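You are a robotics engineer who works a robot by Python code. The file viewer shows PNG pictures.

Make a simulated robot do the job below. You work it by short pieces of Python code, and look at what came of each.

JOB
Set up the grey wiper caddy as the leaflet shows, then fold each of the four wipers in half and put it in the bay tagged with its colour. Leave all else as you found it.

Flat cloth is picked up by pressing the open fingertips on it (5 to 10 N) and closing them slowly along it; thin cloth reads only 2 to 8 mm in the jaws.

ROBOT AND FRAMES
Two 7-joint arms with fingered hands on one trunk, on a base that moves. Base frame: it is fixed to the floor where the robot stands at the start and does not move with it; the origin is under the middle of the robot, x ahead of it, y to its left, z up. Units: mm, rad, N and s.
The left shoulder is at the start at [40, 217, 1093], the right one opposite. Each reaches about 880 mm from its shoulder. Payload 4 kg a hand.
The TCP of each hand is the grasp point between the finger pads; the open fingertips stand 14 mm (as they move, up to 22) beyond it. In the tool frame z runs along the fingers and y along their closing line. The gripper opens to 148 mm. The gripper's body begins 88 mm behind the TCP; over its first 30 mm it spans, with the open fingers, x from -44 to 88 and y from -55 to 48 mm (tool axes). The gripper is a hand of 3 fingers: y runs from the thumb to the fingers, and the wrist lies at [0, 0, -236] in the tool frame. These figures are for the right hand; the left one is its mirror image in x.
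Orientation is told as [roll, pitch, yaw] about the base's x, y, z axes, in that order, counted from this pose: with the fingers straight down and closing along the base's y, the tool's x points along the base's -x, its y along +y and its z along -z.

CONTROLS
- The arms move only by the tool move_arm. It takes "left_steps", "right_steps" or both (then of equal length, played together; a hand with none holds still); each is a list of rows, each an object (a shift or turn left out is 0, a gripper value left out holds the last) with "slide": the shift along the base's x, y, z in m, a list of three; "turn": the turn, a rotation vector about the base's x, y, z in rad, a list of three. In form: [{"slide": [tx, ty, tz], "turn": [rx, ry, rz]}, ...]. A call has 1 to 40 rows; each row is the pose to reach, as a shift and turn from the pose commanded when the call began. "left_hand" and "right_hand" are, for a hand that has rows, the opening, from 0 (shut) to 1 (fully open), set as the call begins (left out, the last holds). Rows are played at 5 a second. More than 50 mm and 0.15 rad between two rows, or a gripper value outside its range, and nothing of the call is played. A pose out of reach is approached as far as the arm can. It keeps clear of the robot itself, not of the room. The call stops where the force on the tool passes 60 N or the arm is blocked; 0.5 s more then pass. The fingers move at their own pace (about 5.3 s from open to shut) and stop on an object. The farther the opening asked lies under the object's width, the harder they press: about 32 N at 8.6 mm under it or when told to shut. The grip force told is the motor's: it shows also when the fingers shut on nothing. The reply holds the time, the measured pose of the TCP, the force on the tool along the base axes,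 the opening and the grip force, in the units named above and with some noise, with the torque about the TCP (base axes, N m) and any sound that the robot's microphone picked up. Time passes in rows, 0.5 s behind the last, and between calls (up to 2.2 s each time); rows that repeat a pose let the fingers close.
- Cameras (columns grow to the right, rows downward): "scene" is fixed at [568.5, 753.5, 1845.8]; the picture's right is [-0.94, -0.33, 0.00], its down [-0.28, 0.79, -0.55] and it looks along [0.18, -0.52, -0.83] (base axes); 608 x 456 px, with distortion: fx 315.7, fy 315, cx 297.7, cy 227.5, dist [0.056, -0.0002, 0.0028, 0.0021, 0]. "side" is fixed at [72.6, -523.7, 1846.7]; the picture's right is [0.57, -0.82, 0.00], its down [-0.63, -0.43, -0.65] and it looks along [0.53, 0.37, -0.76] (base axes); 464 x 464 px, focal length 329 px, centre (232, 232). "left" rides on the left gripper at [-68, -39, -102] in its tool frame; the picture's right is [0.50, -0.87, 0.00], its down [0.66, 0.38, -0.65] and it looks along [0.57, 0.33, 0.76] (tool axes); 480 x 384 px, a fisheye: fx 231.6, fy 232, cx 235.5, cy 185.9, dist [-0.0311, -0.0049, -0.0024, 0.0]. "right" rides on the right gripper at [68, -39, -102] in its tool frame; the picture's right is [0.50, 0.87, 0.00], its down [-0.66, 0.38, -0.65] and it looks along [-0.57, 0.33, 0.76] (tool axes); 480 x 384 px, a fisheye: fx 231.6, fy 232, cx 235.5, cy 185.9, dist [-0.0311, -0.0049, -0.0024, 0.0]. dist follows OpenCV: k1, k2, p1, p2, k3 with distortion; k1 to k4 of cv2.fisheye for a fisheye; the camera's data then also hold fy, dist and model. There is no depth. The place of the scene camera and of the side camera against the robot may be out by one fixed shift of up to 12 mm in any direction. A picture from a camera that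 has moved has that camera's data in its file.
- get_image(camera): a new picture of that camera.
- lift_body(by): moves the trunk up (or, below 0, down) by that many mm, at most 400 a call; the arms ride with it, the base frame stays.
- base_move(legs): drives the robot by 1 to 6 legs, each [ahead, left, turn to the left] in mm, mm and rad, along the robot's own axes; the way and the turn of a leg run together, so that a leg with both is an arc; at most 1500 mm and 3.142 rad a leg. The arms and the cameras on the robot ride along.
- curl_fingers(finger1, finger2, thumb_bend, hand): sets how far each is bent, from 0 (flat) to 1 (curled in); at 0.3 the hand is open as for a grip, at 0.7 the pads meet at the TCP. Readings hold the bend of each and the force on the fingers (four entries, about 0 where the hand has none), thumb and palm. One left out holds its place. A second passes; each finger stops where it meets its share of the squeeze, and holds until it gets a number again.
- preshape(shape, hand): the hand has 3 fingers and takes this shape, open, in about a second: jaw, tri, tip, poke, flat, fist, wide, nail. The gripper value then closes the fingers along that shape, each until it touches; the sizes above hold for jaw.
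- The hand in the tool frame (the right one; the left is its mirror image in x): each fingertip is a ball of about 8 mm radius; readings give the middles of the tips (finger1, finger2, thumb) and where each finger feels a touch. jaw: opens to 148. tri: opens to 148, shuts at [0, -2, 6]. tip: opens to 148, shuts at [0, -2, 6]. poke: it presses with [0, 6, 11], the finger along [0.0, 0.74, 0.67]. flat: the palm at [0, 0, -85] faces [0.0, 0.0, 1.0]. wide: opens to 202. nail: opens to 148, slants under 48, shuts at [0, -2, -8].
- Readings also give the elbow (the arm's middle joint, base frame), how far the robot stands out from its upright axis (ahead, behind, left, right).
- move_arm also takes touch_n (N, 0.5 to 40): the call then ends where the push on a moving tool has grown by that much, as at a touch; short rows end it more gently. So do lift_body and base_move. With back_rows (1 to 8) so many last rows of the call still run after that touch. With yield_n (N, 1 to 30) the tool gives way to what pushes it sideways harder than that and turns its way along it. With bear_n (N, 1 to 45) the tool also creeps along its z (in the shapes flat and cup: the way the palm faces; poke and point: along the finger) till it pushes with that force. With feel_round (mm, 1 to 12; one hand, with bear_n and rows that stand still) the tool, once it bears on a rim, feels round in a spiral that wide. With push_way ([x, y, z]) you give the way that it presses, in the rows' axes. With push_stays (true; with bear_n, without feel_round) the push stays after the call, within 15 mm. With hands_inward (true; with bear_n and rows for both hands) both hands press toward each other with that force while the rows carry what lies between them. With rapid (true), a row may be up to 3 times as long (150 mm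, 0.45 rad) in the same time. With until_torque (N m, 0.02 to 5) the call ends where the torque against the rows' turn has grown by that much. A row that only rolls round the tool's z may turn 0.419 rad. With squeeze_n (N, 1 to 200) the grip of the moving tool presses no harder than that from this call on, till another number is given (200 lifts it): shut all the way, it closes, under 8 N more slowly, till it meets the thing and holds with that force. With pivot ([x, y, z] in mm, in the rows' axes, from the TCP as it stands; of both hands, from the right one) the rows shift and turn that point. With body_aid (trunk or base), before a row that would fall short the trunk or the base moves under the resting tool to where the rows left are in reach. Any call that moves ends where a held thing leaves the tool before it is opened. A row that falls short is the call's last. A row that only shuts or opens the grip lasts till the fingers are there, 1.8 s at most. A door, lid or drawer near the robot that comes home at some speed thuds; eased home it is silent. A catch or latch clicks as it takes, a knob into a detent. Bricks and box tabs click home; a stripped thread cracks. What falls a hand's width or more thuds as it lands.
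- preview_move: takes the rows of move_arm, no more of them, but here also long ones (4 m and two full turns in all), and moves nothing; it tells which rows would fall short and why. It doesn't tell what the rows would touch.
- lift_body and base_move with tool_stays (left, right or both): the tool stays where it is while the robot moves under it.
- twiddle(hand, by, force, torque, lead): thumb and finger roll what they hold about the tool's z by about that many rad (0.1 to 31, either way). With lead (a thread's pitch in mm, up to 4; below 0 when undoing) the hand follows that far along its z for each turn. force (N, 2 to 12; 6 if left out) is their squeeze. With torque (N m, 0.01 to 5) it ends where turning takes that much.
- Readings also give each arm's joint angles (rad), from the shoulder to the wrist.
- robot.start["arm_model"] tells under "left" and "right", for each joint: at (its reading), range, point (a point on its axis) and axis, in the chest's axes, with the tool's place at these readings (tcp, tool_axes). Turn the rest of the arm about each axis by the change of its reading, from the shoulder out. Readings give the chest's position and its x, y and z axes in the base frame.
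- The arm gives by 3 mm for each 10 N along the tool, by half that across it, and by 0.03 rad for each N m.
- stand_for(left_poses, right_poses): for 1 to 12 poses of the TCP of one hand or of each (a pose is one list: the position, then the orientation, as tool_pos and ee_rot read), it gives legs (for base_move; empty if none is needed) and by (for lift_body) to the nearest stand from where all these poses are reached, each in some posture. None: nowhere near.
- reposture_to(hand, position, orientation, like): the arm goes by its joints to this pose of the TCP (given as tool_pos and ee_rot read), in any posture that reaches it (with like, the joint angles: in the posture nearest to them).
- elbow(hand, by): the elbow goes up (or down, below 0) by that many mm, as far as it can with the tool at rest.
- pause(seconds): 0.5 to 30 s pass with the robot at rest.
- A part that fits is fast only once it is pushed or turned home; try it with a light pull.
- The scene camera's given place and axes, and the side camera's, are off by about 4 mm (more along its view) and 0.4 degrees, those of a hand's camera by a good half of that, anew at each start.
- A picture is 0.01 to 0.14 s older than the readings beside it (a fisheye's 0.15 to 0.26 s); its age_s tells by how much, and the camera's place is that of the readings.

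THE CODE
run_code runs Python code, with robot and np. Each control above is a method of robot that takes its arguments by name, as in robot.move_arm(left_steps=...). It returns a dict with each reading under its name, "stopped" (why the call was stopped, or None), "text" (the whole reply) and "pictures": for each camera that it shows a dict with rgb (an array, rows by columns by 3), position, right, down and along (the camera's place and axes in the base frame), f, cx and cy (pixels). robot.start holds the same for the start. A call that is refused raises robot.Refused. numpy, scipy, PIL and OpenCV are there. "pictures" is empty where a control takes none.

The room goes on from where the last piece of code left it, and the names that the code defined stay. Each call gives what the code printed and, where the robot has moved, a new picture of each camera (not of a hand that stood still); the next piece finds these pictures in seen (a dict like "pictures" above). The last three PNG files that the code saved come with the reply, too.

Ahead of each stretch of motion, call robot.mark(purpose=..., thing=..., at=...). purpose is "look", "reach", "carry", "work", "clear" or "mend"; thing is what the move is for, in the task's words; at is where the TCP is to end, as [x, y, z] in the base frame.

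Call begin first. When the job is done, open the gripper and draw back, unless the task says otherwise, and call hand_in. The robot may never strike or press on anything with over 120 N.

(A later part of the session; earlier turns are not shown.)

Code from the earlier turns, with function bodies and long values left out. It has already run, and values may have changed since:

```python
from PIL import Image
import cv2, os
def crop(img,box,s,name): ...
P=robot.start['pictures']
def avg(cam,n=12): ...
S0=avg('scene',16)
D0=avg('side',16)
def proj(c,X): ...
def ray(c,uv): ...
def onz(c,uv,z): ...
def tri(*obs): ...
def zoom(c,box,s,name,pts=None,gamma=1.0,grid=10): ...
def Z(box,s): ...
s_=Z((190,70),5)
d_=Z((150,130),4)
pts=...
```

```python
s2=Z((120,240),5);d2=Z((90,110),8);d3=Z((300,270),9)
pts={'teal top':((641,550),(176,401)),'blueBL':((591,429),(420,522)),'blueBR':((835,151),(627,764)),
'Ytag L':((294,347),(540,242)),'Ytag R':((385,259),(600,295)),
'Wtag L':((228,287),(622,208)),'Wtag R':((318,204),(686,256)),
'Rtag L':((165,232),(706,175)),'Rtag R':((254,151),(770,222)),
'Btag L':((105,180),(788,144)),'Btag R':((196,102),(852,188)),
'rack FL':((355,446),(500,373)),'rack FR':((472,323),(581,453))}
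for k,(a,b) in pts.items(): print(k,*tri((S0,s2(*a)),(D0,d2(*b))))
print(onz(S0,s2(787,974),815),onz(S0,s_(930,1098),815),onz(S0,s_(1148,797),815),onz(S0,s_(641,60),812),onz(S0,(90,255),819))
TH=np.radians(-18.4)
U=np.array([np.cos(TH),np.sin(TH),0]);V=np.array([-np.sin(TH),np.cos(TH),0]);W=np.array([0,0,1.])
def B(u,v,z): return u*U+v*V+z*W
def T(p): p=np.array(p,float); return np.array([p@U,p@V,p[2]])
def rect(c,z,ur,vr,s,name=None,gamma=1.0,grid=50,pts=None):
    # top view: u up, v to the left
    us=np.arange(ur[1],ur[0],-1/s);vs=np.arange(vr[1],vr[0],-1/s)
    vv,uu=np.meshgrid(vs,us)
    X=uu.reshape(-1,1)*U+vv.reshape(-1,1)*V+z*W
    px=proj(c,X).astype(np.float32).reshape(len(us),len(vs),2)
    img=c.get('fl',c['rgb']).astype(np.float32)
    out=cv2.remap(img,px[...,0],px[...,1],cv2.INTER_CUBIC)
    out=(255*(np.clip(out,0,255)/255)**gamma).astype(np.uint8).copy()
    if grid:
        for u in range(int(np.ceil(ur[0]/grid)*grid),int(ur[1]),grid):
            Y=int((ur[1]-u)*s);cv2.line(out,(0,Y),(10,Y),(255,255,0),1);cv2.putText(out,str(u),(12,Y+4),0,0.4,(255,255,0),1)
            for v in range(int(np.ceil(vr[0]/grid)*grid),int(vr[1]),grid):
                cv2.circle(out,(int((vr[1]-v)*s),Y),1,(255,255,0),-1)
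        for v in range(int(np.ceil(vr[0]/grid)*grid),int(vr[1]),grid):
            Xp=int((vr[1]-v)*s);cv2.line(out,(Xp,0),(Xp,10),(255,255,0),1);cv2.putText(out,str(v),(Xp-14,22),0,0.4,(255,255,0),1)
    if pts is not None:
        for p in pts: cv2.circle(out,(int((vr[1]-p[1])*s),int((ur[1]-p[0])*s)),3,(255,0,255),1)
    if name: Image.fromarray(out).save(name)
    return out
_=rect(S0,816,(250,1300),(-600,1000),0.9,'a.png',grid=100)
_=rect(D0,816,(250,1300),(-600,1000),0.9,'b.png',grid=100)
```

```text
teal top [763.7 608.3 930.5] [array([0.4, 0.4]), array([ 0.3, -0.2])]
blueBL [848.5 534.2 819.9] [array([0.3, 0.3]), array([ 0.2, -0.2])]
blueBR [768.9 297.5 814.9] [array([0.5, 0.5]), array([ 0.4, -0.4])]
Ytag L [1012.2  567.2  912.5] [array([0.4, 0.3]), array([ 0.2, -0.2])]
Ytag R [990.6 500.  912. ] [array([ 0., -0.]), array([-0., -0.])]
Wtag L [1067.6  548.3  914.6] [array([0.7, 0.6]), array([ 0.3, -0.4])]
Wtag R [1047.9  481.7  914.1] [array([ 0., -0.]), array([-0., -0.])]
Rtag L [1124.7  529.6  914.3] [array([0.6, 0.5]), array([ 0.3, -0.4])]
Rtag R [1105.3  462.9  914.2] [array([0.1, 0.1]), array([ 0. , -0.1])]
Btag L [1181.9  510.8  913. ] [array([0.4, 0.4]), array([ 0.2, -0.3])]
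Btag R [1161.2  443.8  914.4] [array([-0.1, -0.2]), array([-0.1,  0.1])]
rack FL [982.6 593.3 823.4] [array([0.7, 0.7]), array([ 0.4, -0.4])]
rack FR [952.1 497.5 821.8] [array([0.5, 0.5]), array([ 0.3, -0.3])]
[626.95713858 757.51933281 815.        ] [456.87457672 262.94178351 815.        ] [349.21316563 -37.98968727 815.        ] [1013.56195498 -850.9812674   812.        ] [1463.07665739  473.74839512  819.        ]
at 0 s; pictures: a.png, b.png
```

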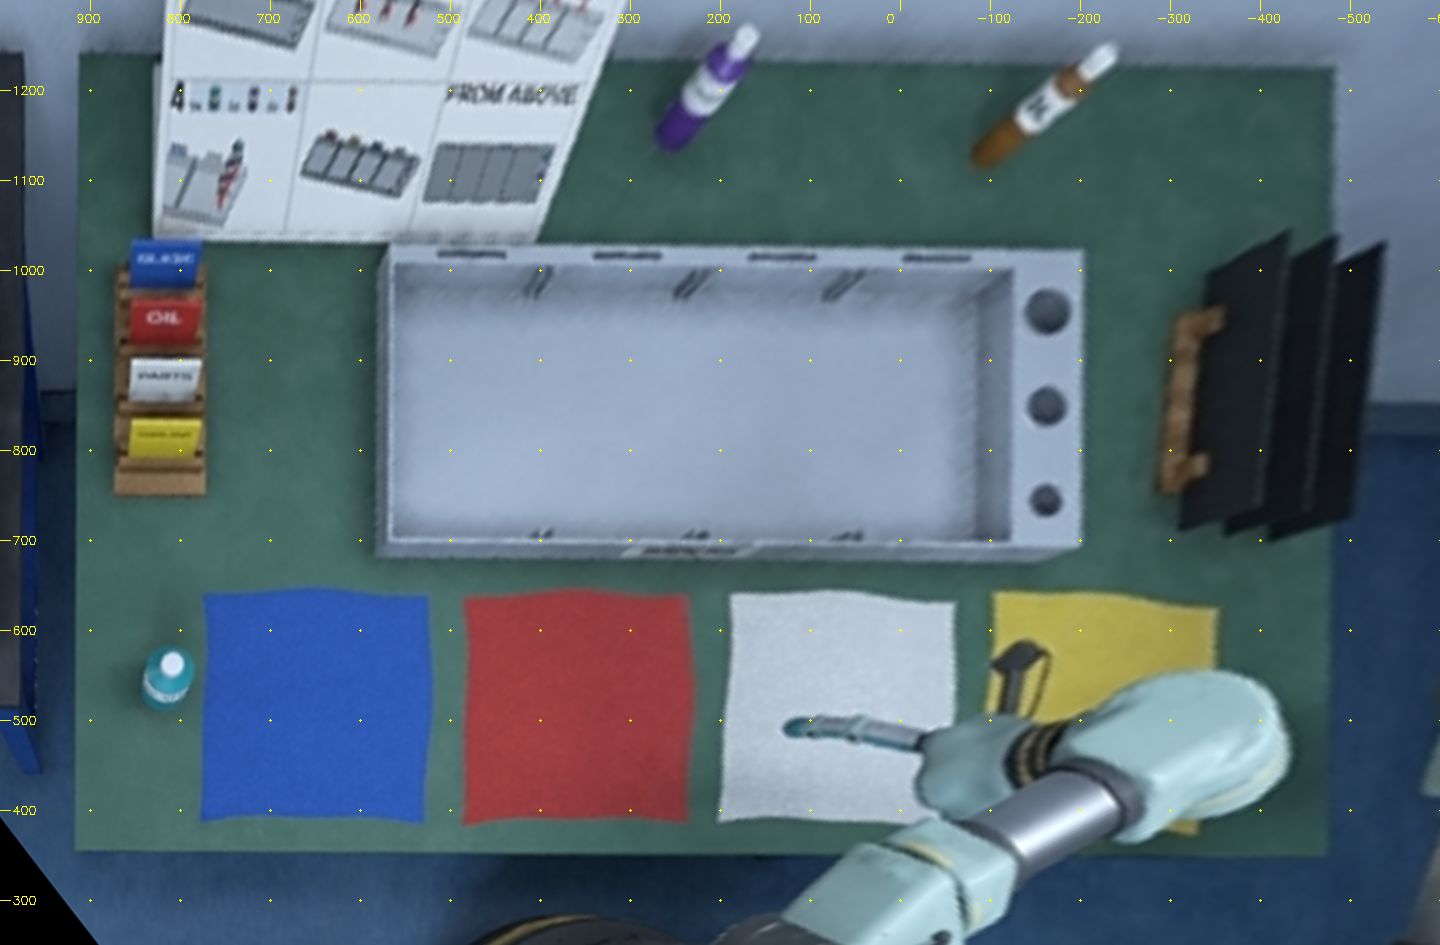

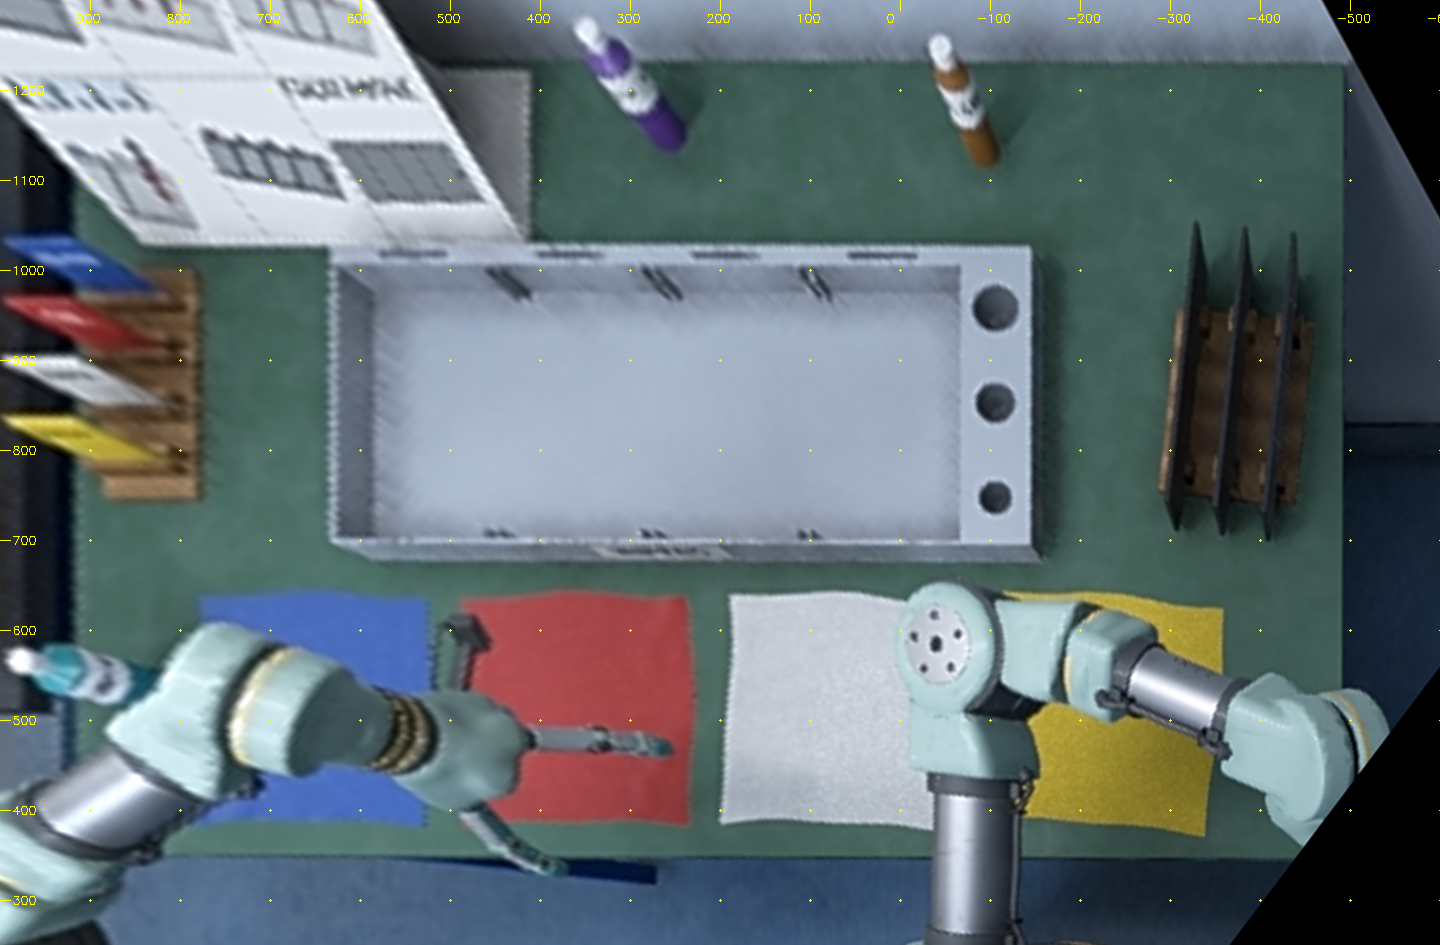

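```python
zoom(S0,(360,130,608,420),4,'a.png',gamma=0.7,grid=20)
zoom(D0,(0,200,260,464),4,'b.png',gamma=0.7,grid=20)
L0=avg('left',8);R0=avg('right',8)
zoom(R0,(0,0,480,384),2.5,'c.png',gamma=0.8,grid=40)
print(robot.start['text'])
def pose(p,R):
    from scipy.spatial.transform import Rotation as Rot
    R0_=np.diag([-1.,1,-1]); return list(map(float,p))+list(map(float,Rot.from_matrix(R@R0_.T).as_euler('xyz')))
```

```text
clock: 0.0
left_tool_pos: [448.7, 57.3, 1023.0]
left_ee_rot: [0.002, 0.002, 0.002]
left_contact_force: [0.0, 0.0, 0.0]
left_wrist_torque: [0.0, 0.0, 0.0]
left_finger_gap: 148.0
left_finger_force: 0.1
left_shape: jaw
left_bend: [0.3, 0.3, 0.3]
left_finger forces: [0.0, 0.0, 0.2, 0.0, 0.1, 0.0]
left_fingertips: [[-70.8, 40.5, 5.8], [70.2, 41.2, 6.0], [0.7, -81.6, 5.9]]
left_joint angles: [1.984, 0.38, -1.599, 1.742, -1.831, 1.993, -0.859]
left_elbow: [361.0, 324.0, 1234.0]
right_tool_pos: [210.7, -569.3, 992.4]
right_ee_rot: [0.002, 0.0, -0.002]
right_contact_force: [0.0, 0.0, 0.0]
right_wrist_torque: [0.0, 0.0, 0.0]
right_finger_gap: 148.0
right_finger_force: 0.1
right_shape: jaw
right_bend: [0.3, 0.3, 0.3]
right_finger forces: [0.0, 0.1, 0.0, 0.1, 0.0, 0.0]
right_fingertips: [[71.0, 41.1, 6.0], [-70.3, 40.9, 5.5], [-0.1, -82.0, 5.5]]
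right_joint angles: [1.738, 0.312, 1.201, 1.97, 0.483, 2.258, -1.585]
right_elbow: [372.0, -355.0, 1161.0]
trunk travel left (down, up): [-263.0, 242.0]
robot x, y, heading: [1.1, 3.5, -0.002]
stands out: [540.0, 280.0, 380.0, 660.0]
chest position: [4.7, -1.3, 1092.5]
chest axes: [[1.0, 0.0, -0.0043], [0.0, 1.0, 0.0012], [0.0043, -0.0012, 1.0]]
at 0 s; pictures: a.png, b.png, c.png
```

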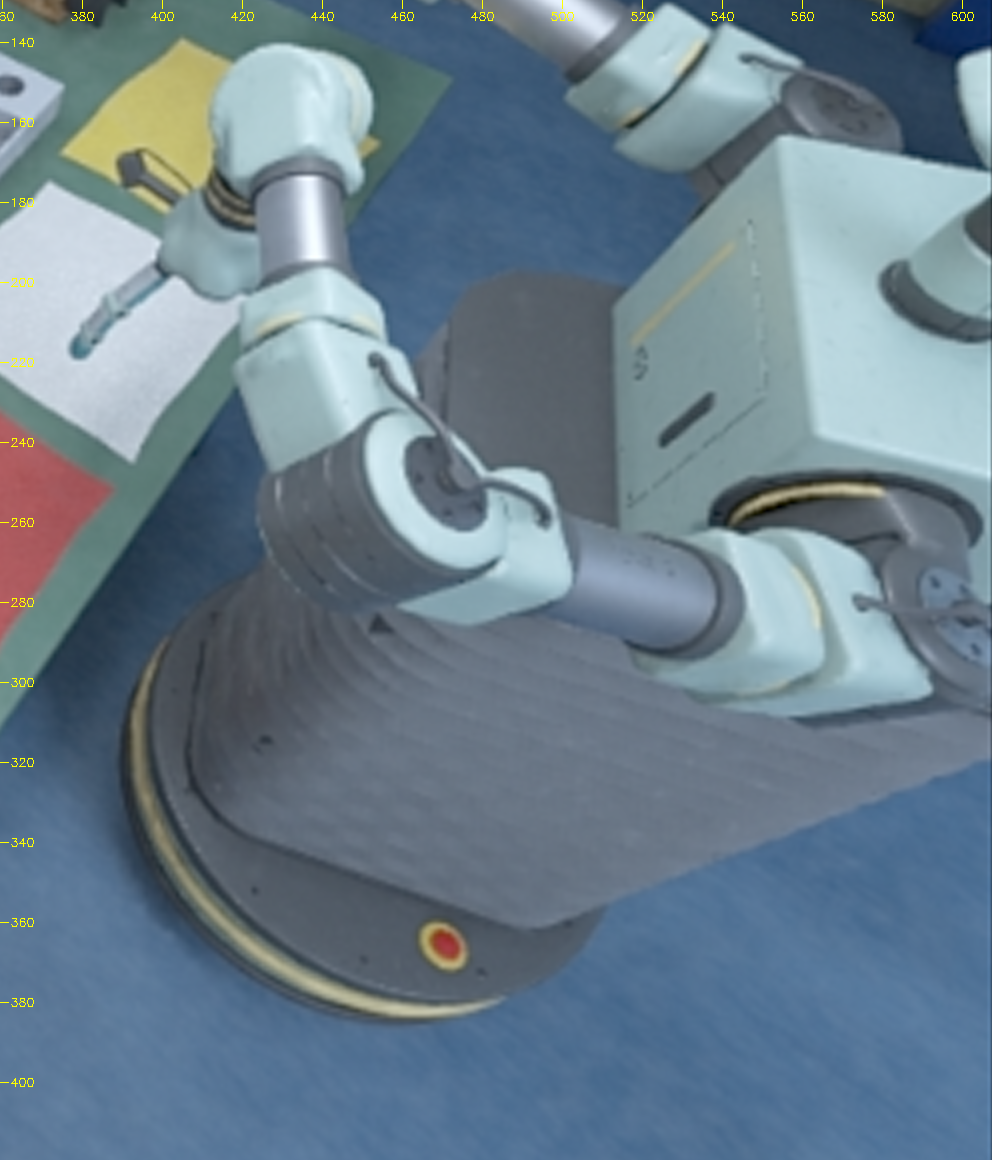

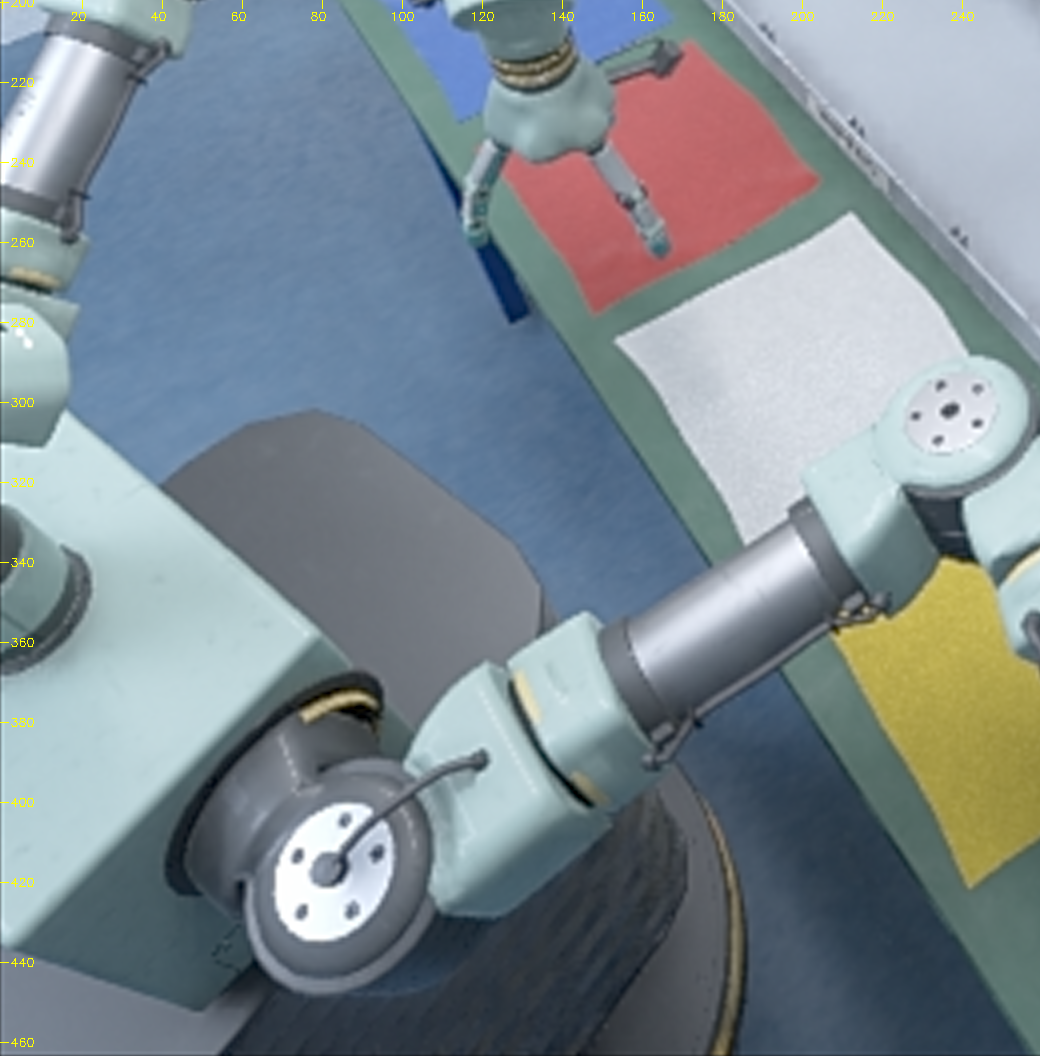

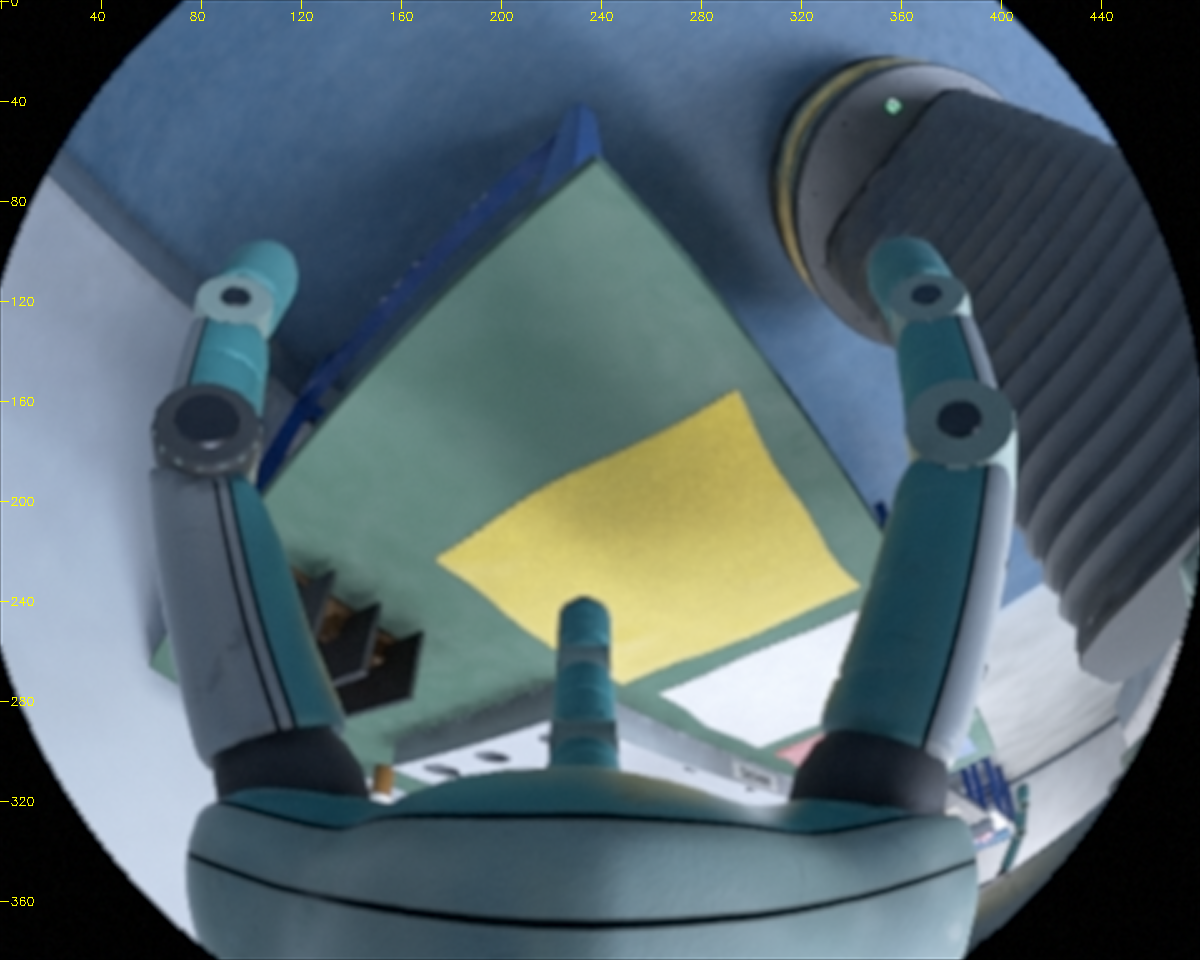

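```python
from scipy.spatial.transform import Rotation as Rot
sA=Z((360,130),4);dA=Z((0,200),4)
# chest top corners
print(tri((S0,sA(780,138)),(D0,dA(316,632))))
print(tri((S0,sA(815,437)),(D0,dA(66,408))))
for z in (800,850,900,950):
    print(z,'side',[onz(D0,dA(*p),z)[:2].round() for p in [(165,482),(245,426),(315,409),(365,425),(510,540),(540,590),(541,630)]])
    print(z,'scene',[onz(S0,sA(*p),z)[:2].round() for p in [(615,282),(520,272),(480,278),(455,310),(445,400)]])
for z in (150,200,250,300):
    print(z,[onz(S0,sA(*p),z)[:2].round() for p in [(205,640),(190,770),(200,800),(245,838),(520,928),(560,925)]])
def Rtool(yaw,tilt=0,tdir=0):
    # yaw: in bench frame about z; then tilt so that fingers point toward bench direction tdir
    R=Rot.from_euler('z',yaw+TH).as_matrix()@np.diag([-1.,1,-1])
    d=np.cos(tdir)*U+np.sin(tdir)*V
    ax=np.cross([0,0,-1.],d)
    return Rot.from_rotvec(ax*tilt).as_matrix()@R
for nm,p,t in [('purple',B(1148,255,880),0),('purple',B(1148,255,880),0.7),('purple',B(1148,255,880),1.3),('slot',B(985,330,930),0),('div',B(835,250,880),0)]:
    for h in ('left','right'):
        try:
            r=robot.stand_for(**{h+'_poses':[pose(p,Rtool(0,t))]})
            print(nm,t,h,r.get('text') if isinstance(r,dict) else r)
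        except Exception as e: print(e)
zoom(L0,(0,0,480,384),2.5,'c.png',gamma=0.8,grid=40)
```

```text
(array([  94.9, -124.9, 1161.3]), [array([0.5, 0.1]), array([ 0.5, -0.3])])
(array([  90. ,  123.4, 1140.9]), [array([-3.9, -1.2]), array([-3.7,  1.1])])
800 side [array([115., 295.]), array([187., 283.]), array([232., 246.]), array([247., 198.]), array([245.,  16.]), array([229., -35.]), array([207., -59.])]
800 scene [array([  10., -319.]), array([  98., -302.]), array([ 135., -281.]), array([ 157., -230.]), array([ 161., -112.])]
850 side [array([113., 256.]), array([181., 245.]), array([225., 210.]), array([239., 163.]), array([237., -10.]), array([222., -58.]), array([200., -81.])]
850 scene [array([  37., -268.]), array([ 121., -252.]), array([ 156., -232.]), array([ 177., -183.]), array([180., -71.])]
900 side [array([111., 217.]), array([176., 206.]), array([217., 173.]), array([230., 129.]), array([229., -36.]), array([214., -82.]), array([ 194., -103.])]
900 scene [array([  63., -216.]), array([ 143., -201.]), array([ 177., -182.]), array([ 196., -136.]), array([200., -29.])]
950 side [array([109., 178.]), array([170., 168.]), array([210., 136.]), array([222.,  94.]), array([220., -62.]), array([ 207., -105.]), array([ 188., -126.])]
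950 scene [array([  90., -165.]), array([ 166., -151.]), array([ 198., -133.]), array([216., -89.]), array([219.,  12.])]
150 [array([ 199., -118.]), array([193.,  73.]), array([175., 108.]), array([115., 137.]), array([-207.,  129.]), array([-251.,  108.])]
200 [array([210., -92.]), array([204.,  93.]), array([187., 127.]), array([128., 155.]), array([-184.,  147.]), array([-227.,  127.])]
250 [array([221., -67.]), array([215., 113.]), array([198., 146.]), array([142., 173.]), array([-161.,  165.]), array([-203.,  146.])]
300 [array([232., -41.]), array([226., 133.]), array([210., 165.]), array([155., 191.]), array([-138.,  184.]), array([-179.,  165.])]
purple 0 left legs: None
by: None
purple 0 right legs: None
by: None
purple 0.7 left legs: None
by: None
purple 0.7 right legs: None
by: None
purple 1.3 left legs: [[225.0, 150.0, 0.0], [0.0, 0.0, -1.571]]
by: -100.0
purple 1.3 right legs: [[225.0, 150.0, 0.0], [0.0, 0.0, 1.047]]
by: -100.0
slot 0 left legs: None
by: None
slot 0 right legs: None
by: None
div 0 left legs: [[150.0, -75.0, 0.0], [0.0, 0.0, -1.047]]
by: -100.0
div 0 right legs: [[225.0, 150.0, 0.0], [0.0, 0.0, 0.524]]
by: -100.0
at 0 s; pictures: scene, side, c.png
```

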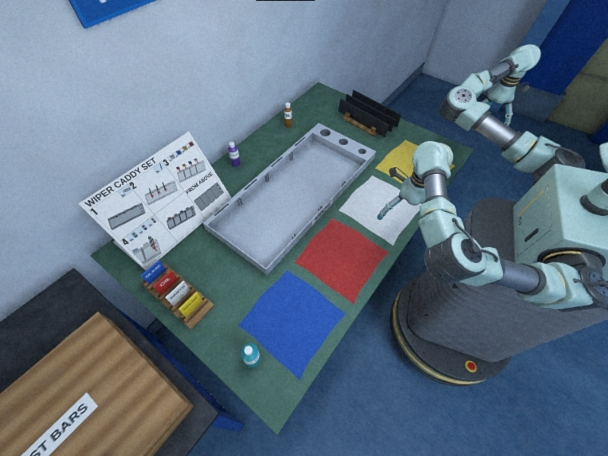

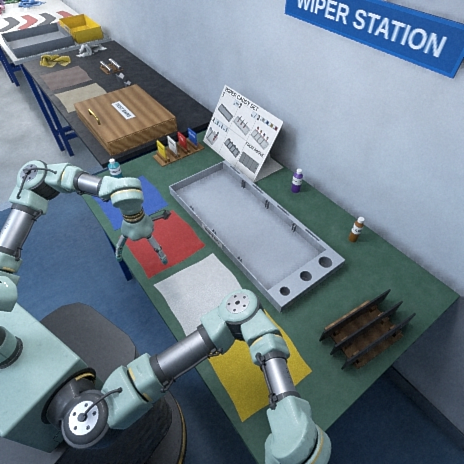

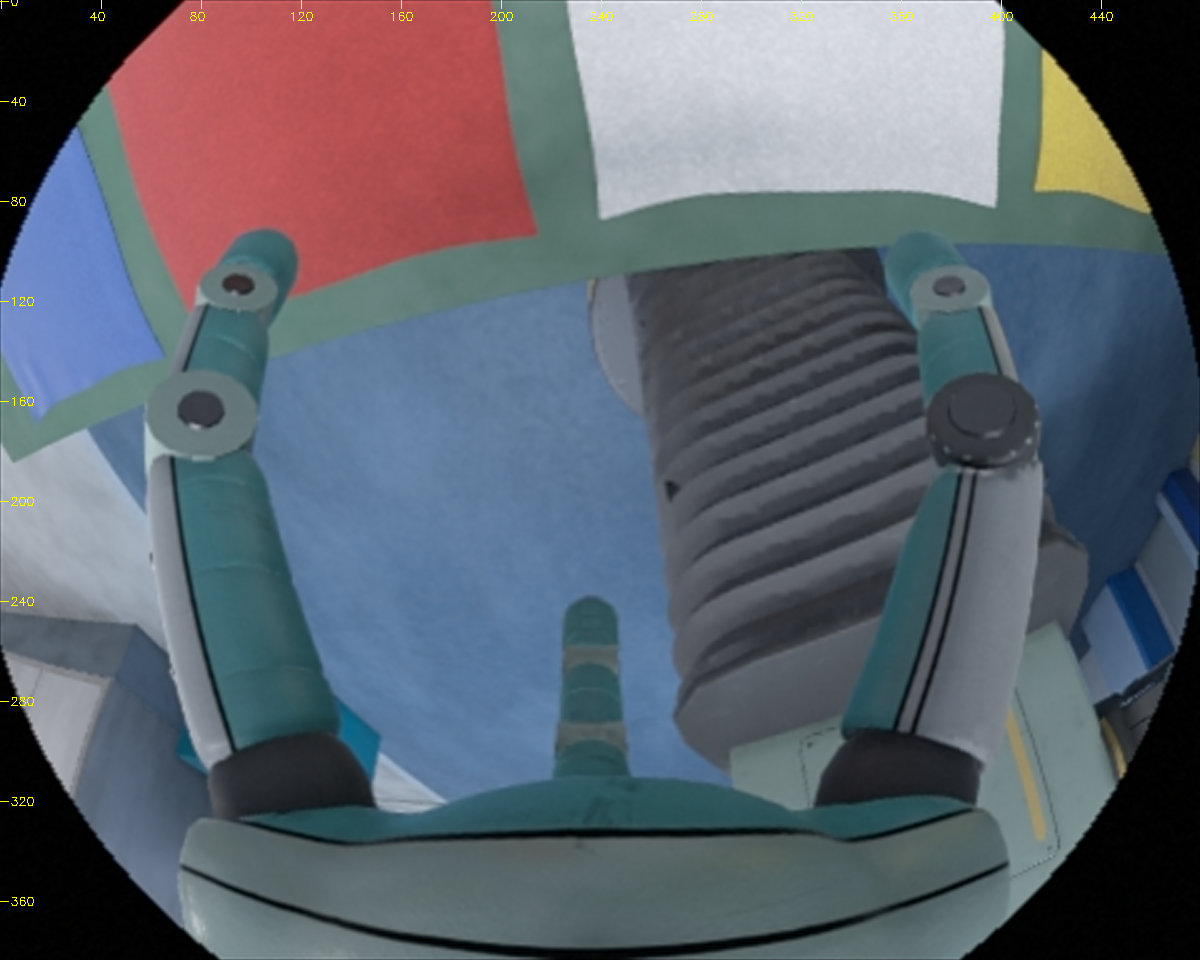

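```python
AM=robot.start['arm_model']
def fk(h,q,full=False):
    m=AM[h];R=np.eye(3);t=np.zeros(3);P=[];A=[]
    for i in range(7):
        a=np.array(m['axis'][i]);a=a/np.linalg.norm(a);p=np.array(m['point'][i])
        P.append(R@p+t);A.append(R@a)
        Ri=Rot.from_rotvec(a*(q[i]-m['at'][i])).as_matrix()
        t=t+R@(p-Ri@p);R=R@Ri
    pos=R@np.array(m['tcp'])+t;Rt=R@np.array(m['tool_axes']).T
    return (pos,Rt,np.array(P),np.array(A)) if full else (pos,Rt)
def ik(h,pos,R,q0,it=60):
    q=np.array(q0,float);rg=np.array(AM[h]['range'])
    for k in range(it):
        p,Rt,P,A=fk(h,q,True)
        e=np.r_[(pos-p)/300,Rot.from_matrix(R@Rt.T).as_rotvec()]
        if np.abs(e).max()<3e-4: break
        J=np.vstack([np.cross(A,p-P).T/300,A.T])
        n=np.linalg.norm(e); e=e*min(1,0.3/n)
        dq=J.T@np.linalg.solve(J@J.T+1e-3*np.eye(6),e)
        q=np.clip(q+dq,rg[:,0]+0.03,rg[:,1]-0.03)
    p,Rt=fk(h,q)
    return q,np.linalg.norm(pos-p)+300*Rot.from_matrix(R@Rt.T).magnitude()
def chest(st):
    u,v,hd,z=st; Rc=Rot.from_euler('z',np.radians(hd)+TH).as_matrix()
    return B(u,v,z)+Rc@np.array([3.6,-4.8,0])*0,Rc
def simpath(h,st,q,poses,n=8,show=True):
    c,Rc=chest(st)
    for nm,p,R in poses:
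        p0,R0_=fk(h,q);p1=Rc.T@(p-c);R1=Rc.T@R
        rv=Rot.from_matrix(R1@R0_.T).as_rotvec();worst=0
        for s in np.linspace(0,1,n+1)[1:]:
            q,e=ik(h,p0+s*(p1-p0),Rot.from_rotvec(rv*s).as_matrix()@R0_,q);worst=max(worst,e)
        P=fk(h,q,True)[2]
        if show: print(nm,'err %.0f/%.0f'%(e,worst),q.round(2),'sw %.0f'%np.linalg.norm(P[5]-P[1]),'elbow',T(Rc@P[3]+c).round())
    return q
qR=np.array(AM['right']['at']);qL=np.array(AM['left']['at'])
d=np.radians
for yaw in (0,179):
  for st in [(110,110,50,1093),(125,130,65,1093)]:
    print(yaw,st)
    Rg=Rtool(d(yaw),d(30),0)
    simpath('right',st,qR,[('above',B(850,-370,990),Rg),('d1',B(860,-320,875),Rg),('d3',B(850,-425,875),Rg),('up',B(850,-425,980),Rg),('s3',B(835,90,960),Rg),('s1',B(835,420,960),Rg),('s1',B(835,420,870),Rg)])
for z in (860,):
    _=rect(S0,z,(650,1030),(-200,620),1.7,'a.png',grid=50)
    _=rect(D0,z,(650,1030),(-200,620),1.7,'b.png',grid=50)
```

```text
0 (110, 110, 50, 1093)
above err 0/0 [ 1.07  1.2   1.24  1.12  1.71  2.49 -0.39] sw 579 elbow [ 629. -152. 1053.]
d1 err 0/0 [ 0.96  0.93  1.53  1.32  1.8   2.21 -0.33] sw 547 elbow [639. -78. 985.]
d3 err 0/0 [ 0.89  1.23  1.75  0.89  1.9   1.94 -0.22] sw 607 elbow [ 614. -176. 1032.]
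up err 0/0 [ 0.93  1.37  1.36  0.83  1.98  2.23 -0.18] sw 614 elbow [ 602. -204. 1073.]
s3 err 0/0 [ 1.1   0.17  0.78  1.87  1.08  2.83 -0.21] sw 435 elbow [571. 198. 952.]
s1 err 0/0 [1.27 0.09 0.   0.97 1.93 2.33 1.34] sw 599 elbow [ 553.  250. 1016.]
s1 err 0/0 [1.1  0.07 0.06 1.   2.04 2.11 1.5 ] sw 595 elbow [536. 241. 958.]
0 (125, 130, 65, 1093)
above err 0/0 [ 1.53  1.6   1.17  0.94  1.57  2.21 -0.43] sw 602 elbow [ 649. -118. 1108.]
d1 err 0/0 [ 1.74  1.38  1.51  1.21  1.5   1.72 -0.48] sw 565 elbow [ 681.  -48. 1103.]
d3 err 0/0 [ 1.68  1.79  1.45  0.55  1.59  1.65 -0.19] sw 636 elbow [ 606. -176. 1085.]
up err 0/0 [ 1.33  1.87  1.4   0.42  1.78  1.89 -0.11] sw 642 elbow [ 588. -191. 1132.]
s3 err 0/0 [ 1.24  0.38  1.13  2.06  1.1   2.57 -0.42] sw 389 elbow [613. 290. 999.]
s1 err 0/0 [1.07 0.26 0.31 1.46 1.31 2.83 0.64] sw 522 elbow [564. 320. 953.]
s1 err 0/0 [0.85 0.36 0.19 1.48 1.77 2.62 1.08] sw 518 elbow [572. 265. 893.]
179 (110, 110, 50, 1093)
above err 8/8 [ 2.94  0.92  1.49  1.12  0.55  0.98 -2.97] sw 579 elbow [ 558. -172. 1287.]
d1 err 11/11 [ 2.94  1.03  1.72  1.32  0.68  0.55 -2.97] sw 547 elbow [ 573. -184. 1254.]
d3 err 52/52 [ 2.94  1.23  1.38  0.9   0.69  0.96 -2.97] sw 606 elbow [ 577. -218. 1190.]
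up err 28/28 [ 2.94  1.09  1.3   0.83  0.58  1.19 -2.97] sw 613 elbow [ 569. -202. 1237.]
s3 err 0/0 [ 2.39  0.12  2.3   1.87  1.19  0.4  -2.58] sw 435 elbow [ 515.  154. 1346.]
s1 err 0/0 [ 1.86 -0.29  2.01  0.97  0.66  1.12 -1.5 ] sw 599 elbow [ 459.  315. 1184.]
s1 err 0/0 [ 1.72 -0.3   2.04  1.    0.78  0.94 -1.45] sw 595 elbow [ 462.  323. 1136.]
179 (125, 130, 65, 1093)
above err 173/173 [ 2.94  1.1   0.57  1.05  1.    1.38 -2.97] sw 589 elbow [ 639.  -65. 1247.]
d1 err 187/187 [ 2.94  1.19  0.89  1.26  1.21  1.09 -2.97] sw 558 elbow [ 652.  -72. 1211.]
d3 err 19/89 [ 2.14  2.07 -0.4   0.55  2.83  1.85 -2.97] sw 636 elbow [ 565. -206. 1029.]
up err 18/18 [ 1.66  2.02 -0.03  0.42  2.83  1.96 -2.97] sw 642 elbow [ 565. -214. 1110.]
s3 err 0/0 [ 2.69  1.96 -2.04  2.06  2.81  2.83 -1.83] sw 389 elbow [ 635. -109.  986.]
s1 err 0/309 [ 1.22  0.88 -0.72  1.46  2.67  2.69 -1.43] sw 522 elbow [ 680.  177. 1032.]
s1 err 0/0 [ 0.94  0.81 -0.52  1.49  2.67  2.48 -1.29] sw 518 elbow [662. 170. 962.]
at 0 s; pictures: a.png, b.png
```

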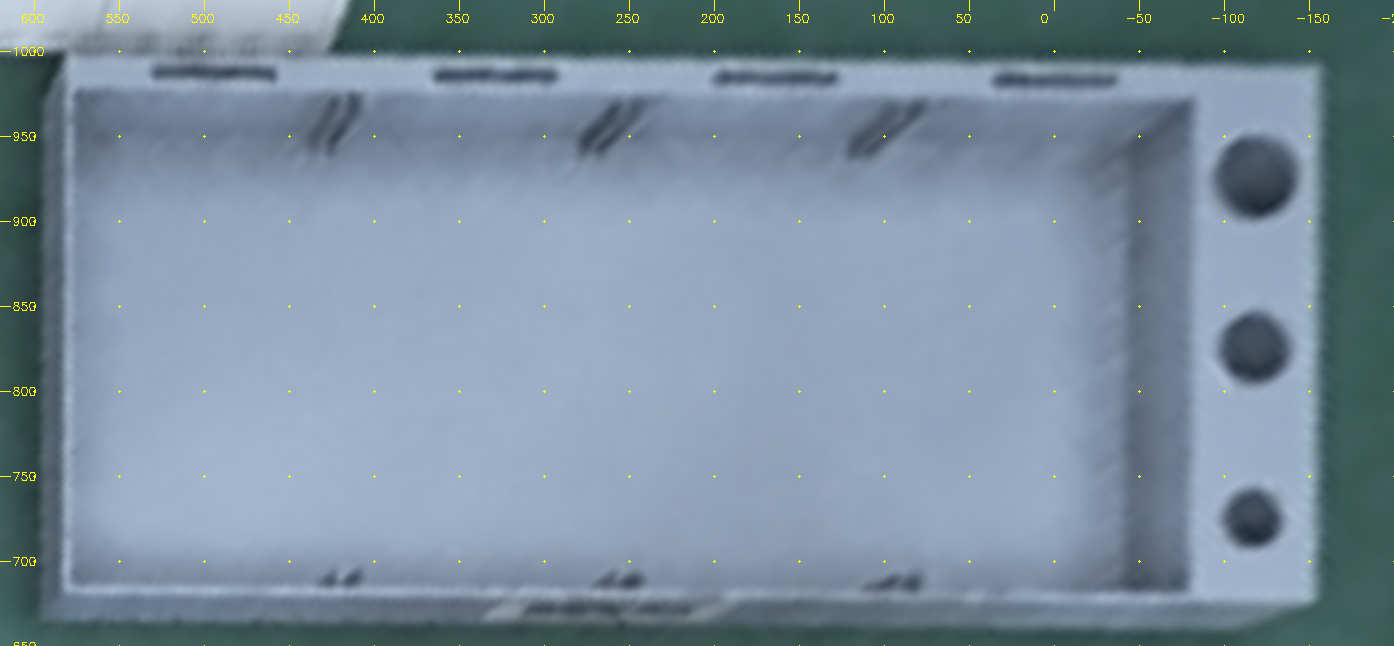

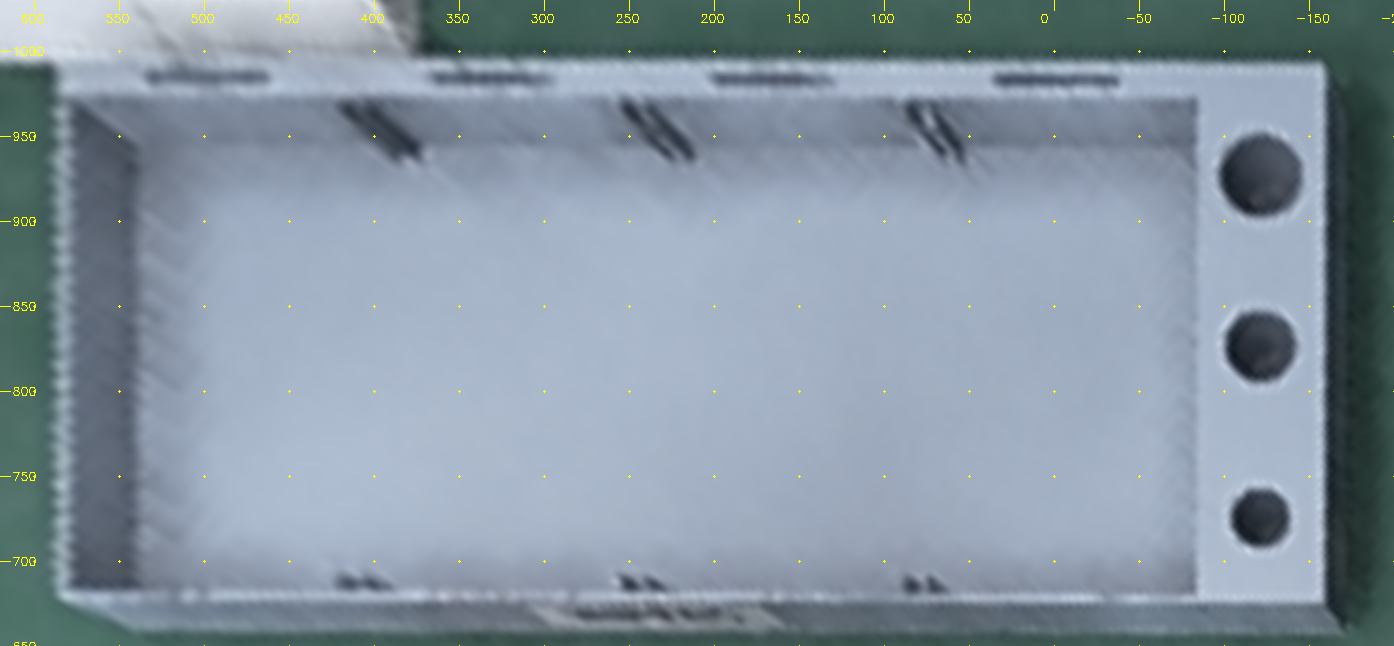

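```python
h_=Z((0,0),2.5)
np.set_printoptions(suppress=True,precision=2,linewidth=160)
X,e=tri((L0,h_(1036,190)),(R0,h_(860,585)));print('yFL',T(X),e)
for z in (808,815):
    print(z)
    for nm,c,p in [('wFL',L0,(600,217)),('wFR',L0,(995,207)),('rFR',L0,(537,234)),('yFL',L0,(1036,190)),('edge',L0,(590,279)),('edge',L0,(880,247)),('edge',L0,(270,357)),('yFR',R0,(738,391)),('yBR',R0,(437,558)),('yFL',R0,(860,585)),('yBL',R0,(624,684)),('wBR',R0,(660,693)),('corner',R0,(598,156)),('edge',R0,(870,515))]:
        print(nm,T(onz(c,h_(*p),z)))
print('fixed: wFL',T([429.8,68,815.2]),'yBR',T([480,-536.9,811.7]))
print('yFR',T(onz(D0,dA(970,886),813)),'rFR',T(onz(D0,dA(595,314),816)),T(onz(S0,s_(992,911),816)),'corner',T(onz(S0,sA(451,78),812)))
```

```text
yFL [400.35 -97.83 819.5 ] [array([ 0.1, -0.8]), array([ 0.6, -0.2])]
808
wFL [393.73 192.3  808.  ]
wFR [381.21 -68.6  808.  ]
rFR [391.08 229.05 808.  ]
yFL [ 395.65 -108.02  808.  ]
edge [356.97 205.48 808.  ]
edge [354.48  23.76 808.  ]
edge [359.39 434.   808.  ]
yFR [ 385.72 -332.41  808.  ]
yBR [ 645.25 -356.11  808.  ]
yFL [404.82 -80.11 808.  ]
yBL [666.18 -98.2  808.  ]
wBR [652.04 -53.23 808.  ]
corner [ 358.1  -491.58  808.  ]
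edge [ 362.71 -164.33  808.  ]
815
wFL [395.74 192.02 815.  ]
wFR [383.5  -63.13 815.  ]
rFR [393.16 227.95 815.  ]
yFL [ 397.62 -101.68  815.  ]
edge [359.79 204.9  815.  ]
edge [357.36  27.19 815.  ]
edge [362.16 428.38 815.  ]
yFR [ 384.3 -337.3  815. ]
yBR [ 637.47 -360.42  815.  ]
yFL [402.93 -91.2  815.  ]
yBL [ 657.88 -108.84  815.  ]
wBR [644.08 -64.97 815.  ]
corner [ 357.36 -492.57  815.  ]
edge [ 361.86 -173.35  815.  ]
fixed: wFL [386.36 200.19 815.2 ] yBR [ 624.93 -357.94  811.7 ]
yFR [ 372.81 -336.63  813.  ] rFR [384.54 235.29 816.  ] [388.17 237.62 816.  ] corner [ 352.1  -477.68  812.  ]
at 0 s; pictures: none, as the robot has not moved
```

```python
last=dict(robot.start)
LOG=[]
def upd(r):
    global last
    for k,v in r.items():
        if k!='pictures': last[k]=v
    LOG.append({k:v for k,v in r.items() if k not in('pictures',)})
    return r
def Rof(e): return Rot.from_euler('xyz',e).as_matrix()@np.diag([-1.,1,-1])
def cur(h): return np.array(last[h+'_tool_pos'],float),Rof(last[h+'_ee_rot'])
def stand():
    x,y,a=last['robot x, y, heading'];t=T([x,y,0]);return np.array([t[0],t[1],np.degrees(a-TH)])
def status(h='right'):
    p,R=cur(h)
    print(h,'t',last['clock'],'T',T(p).round(1),'zdir',T(R[:,2]).round(3),'ydir',T(R[:,1]).round(3),'F',T(last[h+'_contact_force']).round(1),'tq',T(last[h+'_wrist_torque']).round(2),'gap',last[h+'_finger_gap'],'gf',last[h+'_finger_force'],'stop',last['stopped'])
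    print('   q',np.array(last[h+'_joint angles']),'elb',T(last[h+'_elbow']).round(),'tips',last[h+'_fingertips'],'stand',stand().round(1),'chestz',last['chest position'][2])
def leg_to(frm,to):
    # bench (u,v,heading deg) -> arc leg
    th=np.radians(to[2]-frm[2]);dv=np.array([to[0]-frm[0],to[1]-frm[1]])
    a=-(np.radians(frm[2])+th/2);dl=np.array([[np.cos(a),-np.sin(a)],[np.sin(a),np.cos(a)]])@dv
    if abs(th)>1e-6: dl=dl*(th/2)/np.sin(th/2)
    return [float(dl[0]),float(dl[1]),float(th)]
print(stand())
lg=leg_to(stand(),(105,92,55));print(lg)
robot.mark(purpose='reach',thing='dividers for the caddy',at=[float(x) for x in B(849,-431,875)])
r=upd(robot.base_move(legs=[lg]));print(r['text'])
status('right');status('left')
```

```text
[-0.06  3.67 18.29]
[139.389087914641, 8.313650698026361, 0.6407905062299245]
clock: 2.6
left_tool_pos: [451.7, 365.9, 1022.7]
left_ee_rot: [0.002, 0.004, 0.644]
left_contact_force: [0.6, -0.4, -0.8]
left_wrist_torque: [0.06, 0.1, 0.0]
left_finger_gap: 148.0
left_finger_force: 0.1
left_shape: jaw
left_bend: [0.3, 0.3, 0.3]
left_finger forces: [0.0, 0.0, 0.1, 0.0, 0.1, 0.1]
left_fingertips: [[-70.8, 40.5, 5.8], [70.2, 41.2, 6.0], [0.7, -81.6, 5.9]]
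left_joint angles: [1.984, 0.379, -1.6, 1.74, -1.831, 1.995, -0.86]
left_elbow: [222.0, 526.0, 1234.0]
right_tool_pos: [636.9, -277.8, 992.1]
right_ee_rot: [0.002, 0.002, 0.642]
right_contact_force: [0.1, -0.3, -0.4]
right_wrist_torque: [0.05, 0.02, 0.0]
right_finger_gap: 148.0
right_finger_force: 0.1
right_shape: jaw
right_bend: [0.3, 0.3, 0.3]
right_finger forces: [0.1, 0.0, 0.0, 0.1, 0.1, 0.1]
right_fingertips: [[71.0, 41.1, 6.0], [-70.3, 40.9, 5.5], [-0.1, -82.0, 5.5]]
right_joint angles: [1.737, 0.311, 1.201, 1.97, 0.482, 2.258, -1.583]
right_elbow: [638.0, -10.0, 1160.0]
trunk travel left (down, up): [-263.0, 242.0]
robot x, y, heading: [124.7, 50.4, 0.64]
stands out: [540.0, 280.0, 380.0, 660.0]
chest position: [131.5, 52.6, 1092.5]
chest axes: [[0.8003, 0.5995, -0.0049], [-0.5995, 0.8003, 0.001], [0.0045, 0.0021, 1.0]]
right t 2.6 T [692.  -62.6 992.1] zdir [-0. -0. -1.] ydir [-0.82  0.57  0.  ] F [ 0.2 -0.3 -0.4] tq [0.04 0.03 0.  ] gap 148.0 gf 0.1 stop None
   q [ 1.74  0.31  1.2   1.97  0.48  2.26 -1.58] elb [ 609.  192. 1160.] tips [[71.0, 41.1, 6.0], [-70.3, 40.9, 5.5], [-0.1, -82.0, 5.5]] stand [102.4  87.2  55.1] chestz 1092.5
left t 2.6 T [ 313.1  489.8 1022.7] zdir [-0. -0. -1.] ydir [-0.82  0.57  0.  ] F [ 0.7 -0.2 -0.8] tq [0.03 0.11 0.  ] gap 148.0 gf 0.1 stop None
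   q [ 1.98  0.38 -1.6   1.74 -1.83  2.   -0.86] elb [  45.  569. 1234.] tips [[-70.8, 40.5, 5.8], [70.2, 41.2, 6.0], [0.7, -81.6, 5.9]] stand [102.4  87.2  55.1] chestz 1092.5
at 3 s; pictures: scene, right, left, side
```

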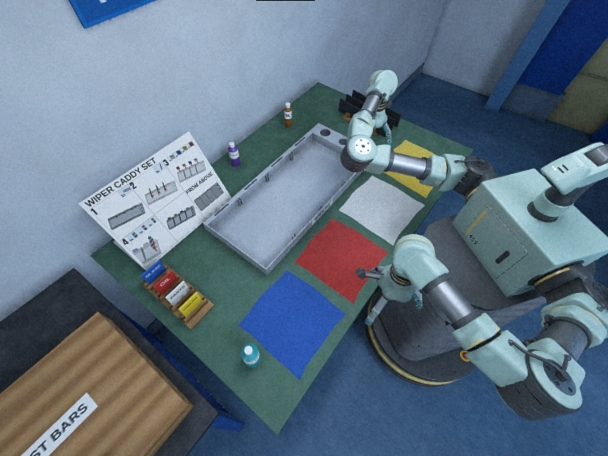

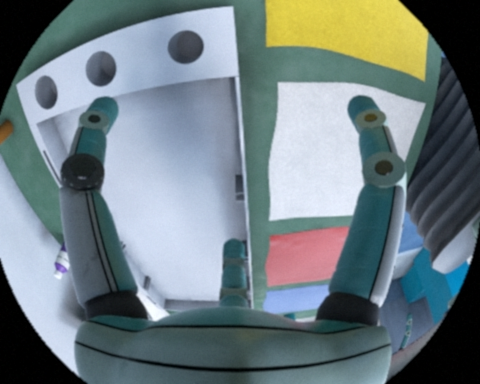

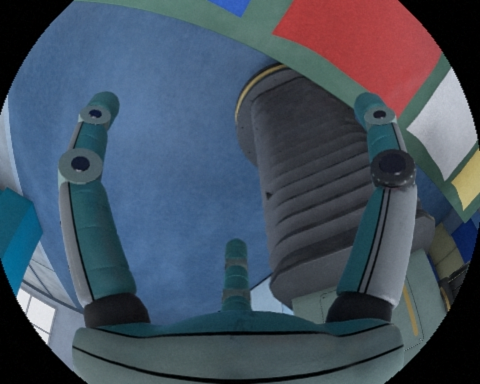

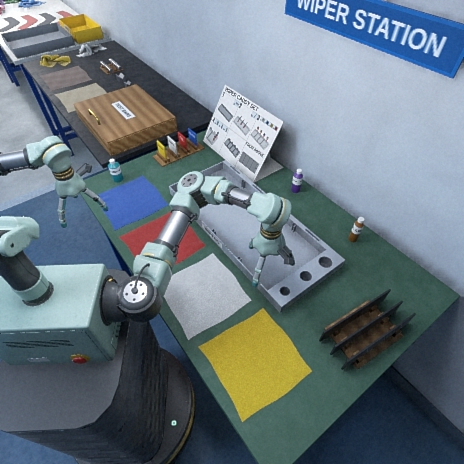

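```python
def avg(cam,n=8):
    ims=[];ps=[];Rs=[]
    for i in range(n):
        r=robot.get_image(camera=cam)
        p=r['pictures'][cam] if 'pictures' in r else r
        ims.append(p['rgb'].astype(float));ps.append(p['position']);Rs.append([p['right'],p['down'],p['along']])
    q=dict(p); q['rgb']=np.mean(ims,0).round().astype(np.uint8); q['fl']=np.mean(ims,0)
    q['position']=np.mean(ps,0);M=np.mean(Rs,0);a,_,b=np.linalg.svd(M);M=a@b
    q['right'],q['down'],q['along']=M; q['pstd']=np.std(ps,0)
    return q
R1=avg('right',10);L1=avg('left',6);D1=avg('side',12);S1=avg('scene',12)
print(T(R1['position']),R1['pstd'])
r=robot.get_image(camera='right');print(r.keys(), r.get('text'))
zoom(R1,(0,0,480,384),2.5,'a.png',grid=40)
_=rect(R1,862,(650,1030),(-200,620),1.7,'b.png',grid=50)
zoom(R1,(200,150,280,330),7,'c.png',grid=10)
```

```text
[ 686.26 -139.94 1092.9 ] [0. 0. 0.]
dict_keys(['stopped', 'text', 'taken', 'pictures']) taken
at 3 s; pictures: a.png, b.png, c.png
```

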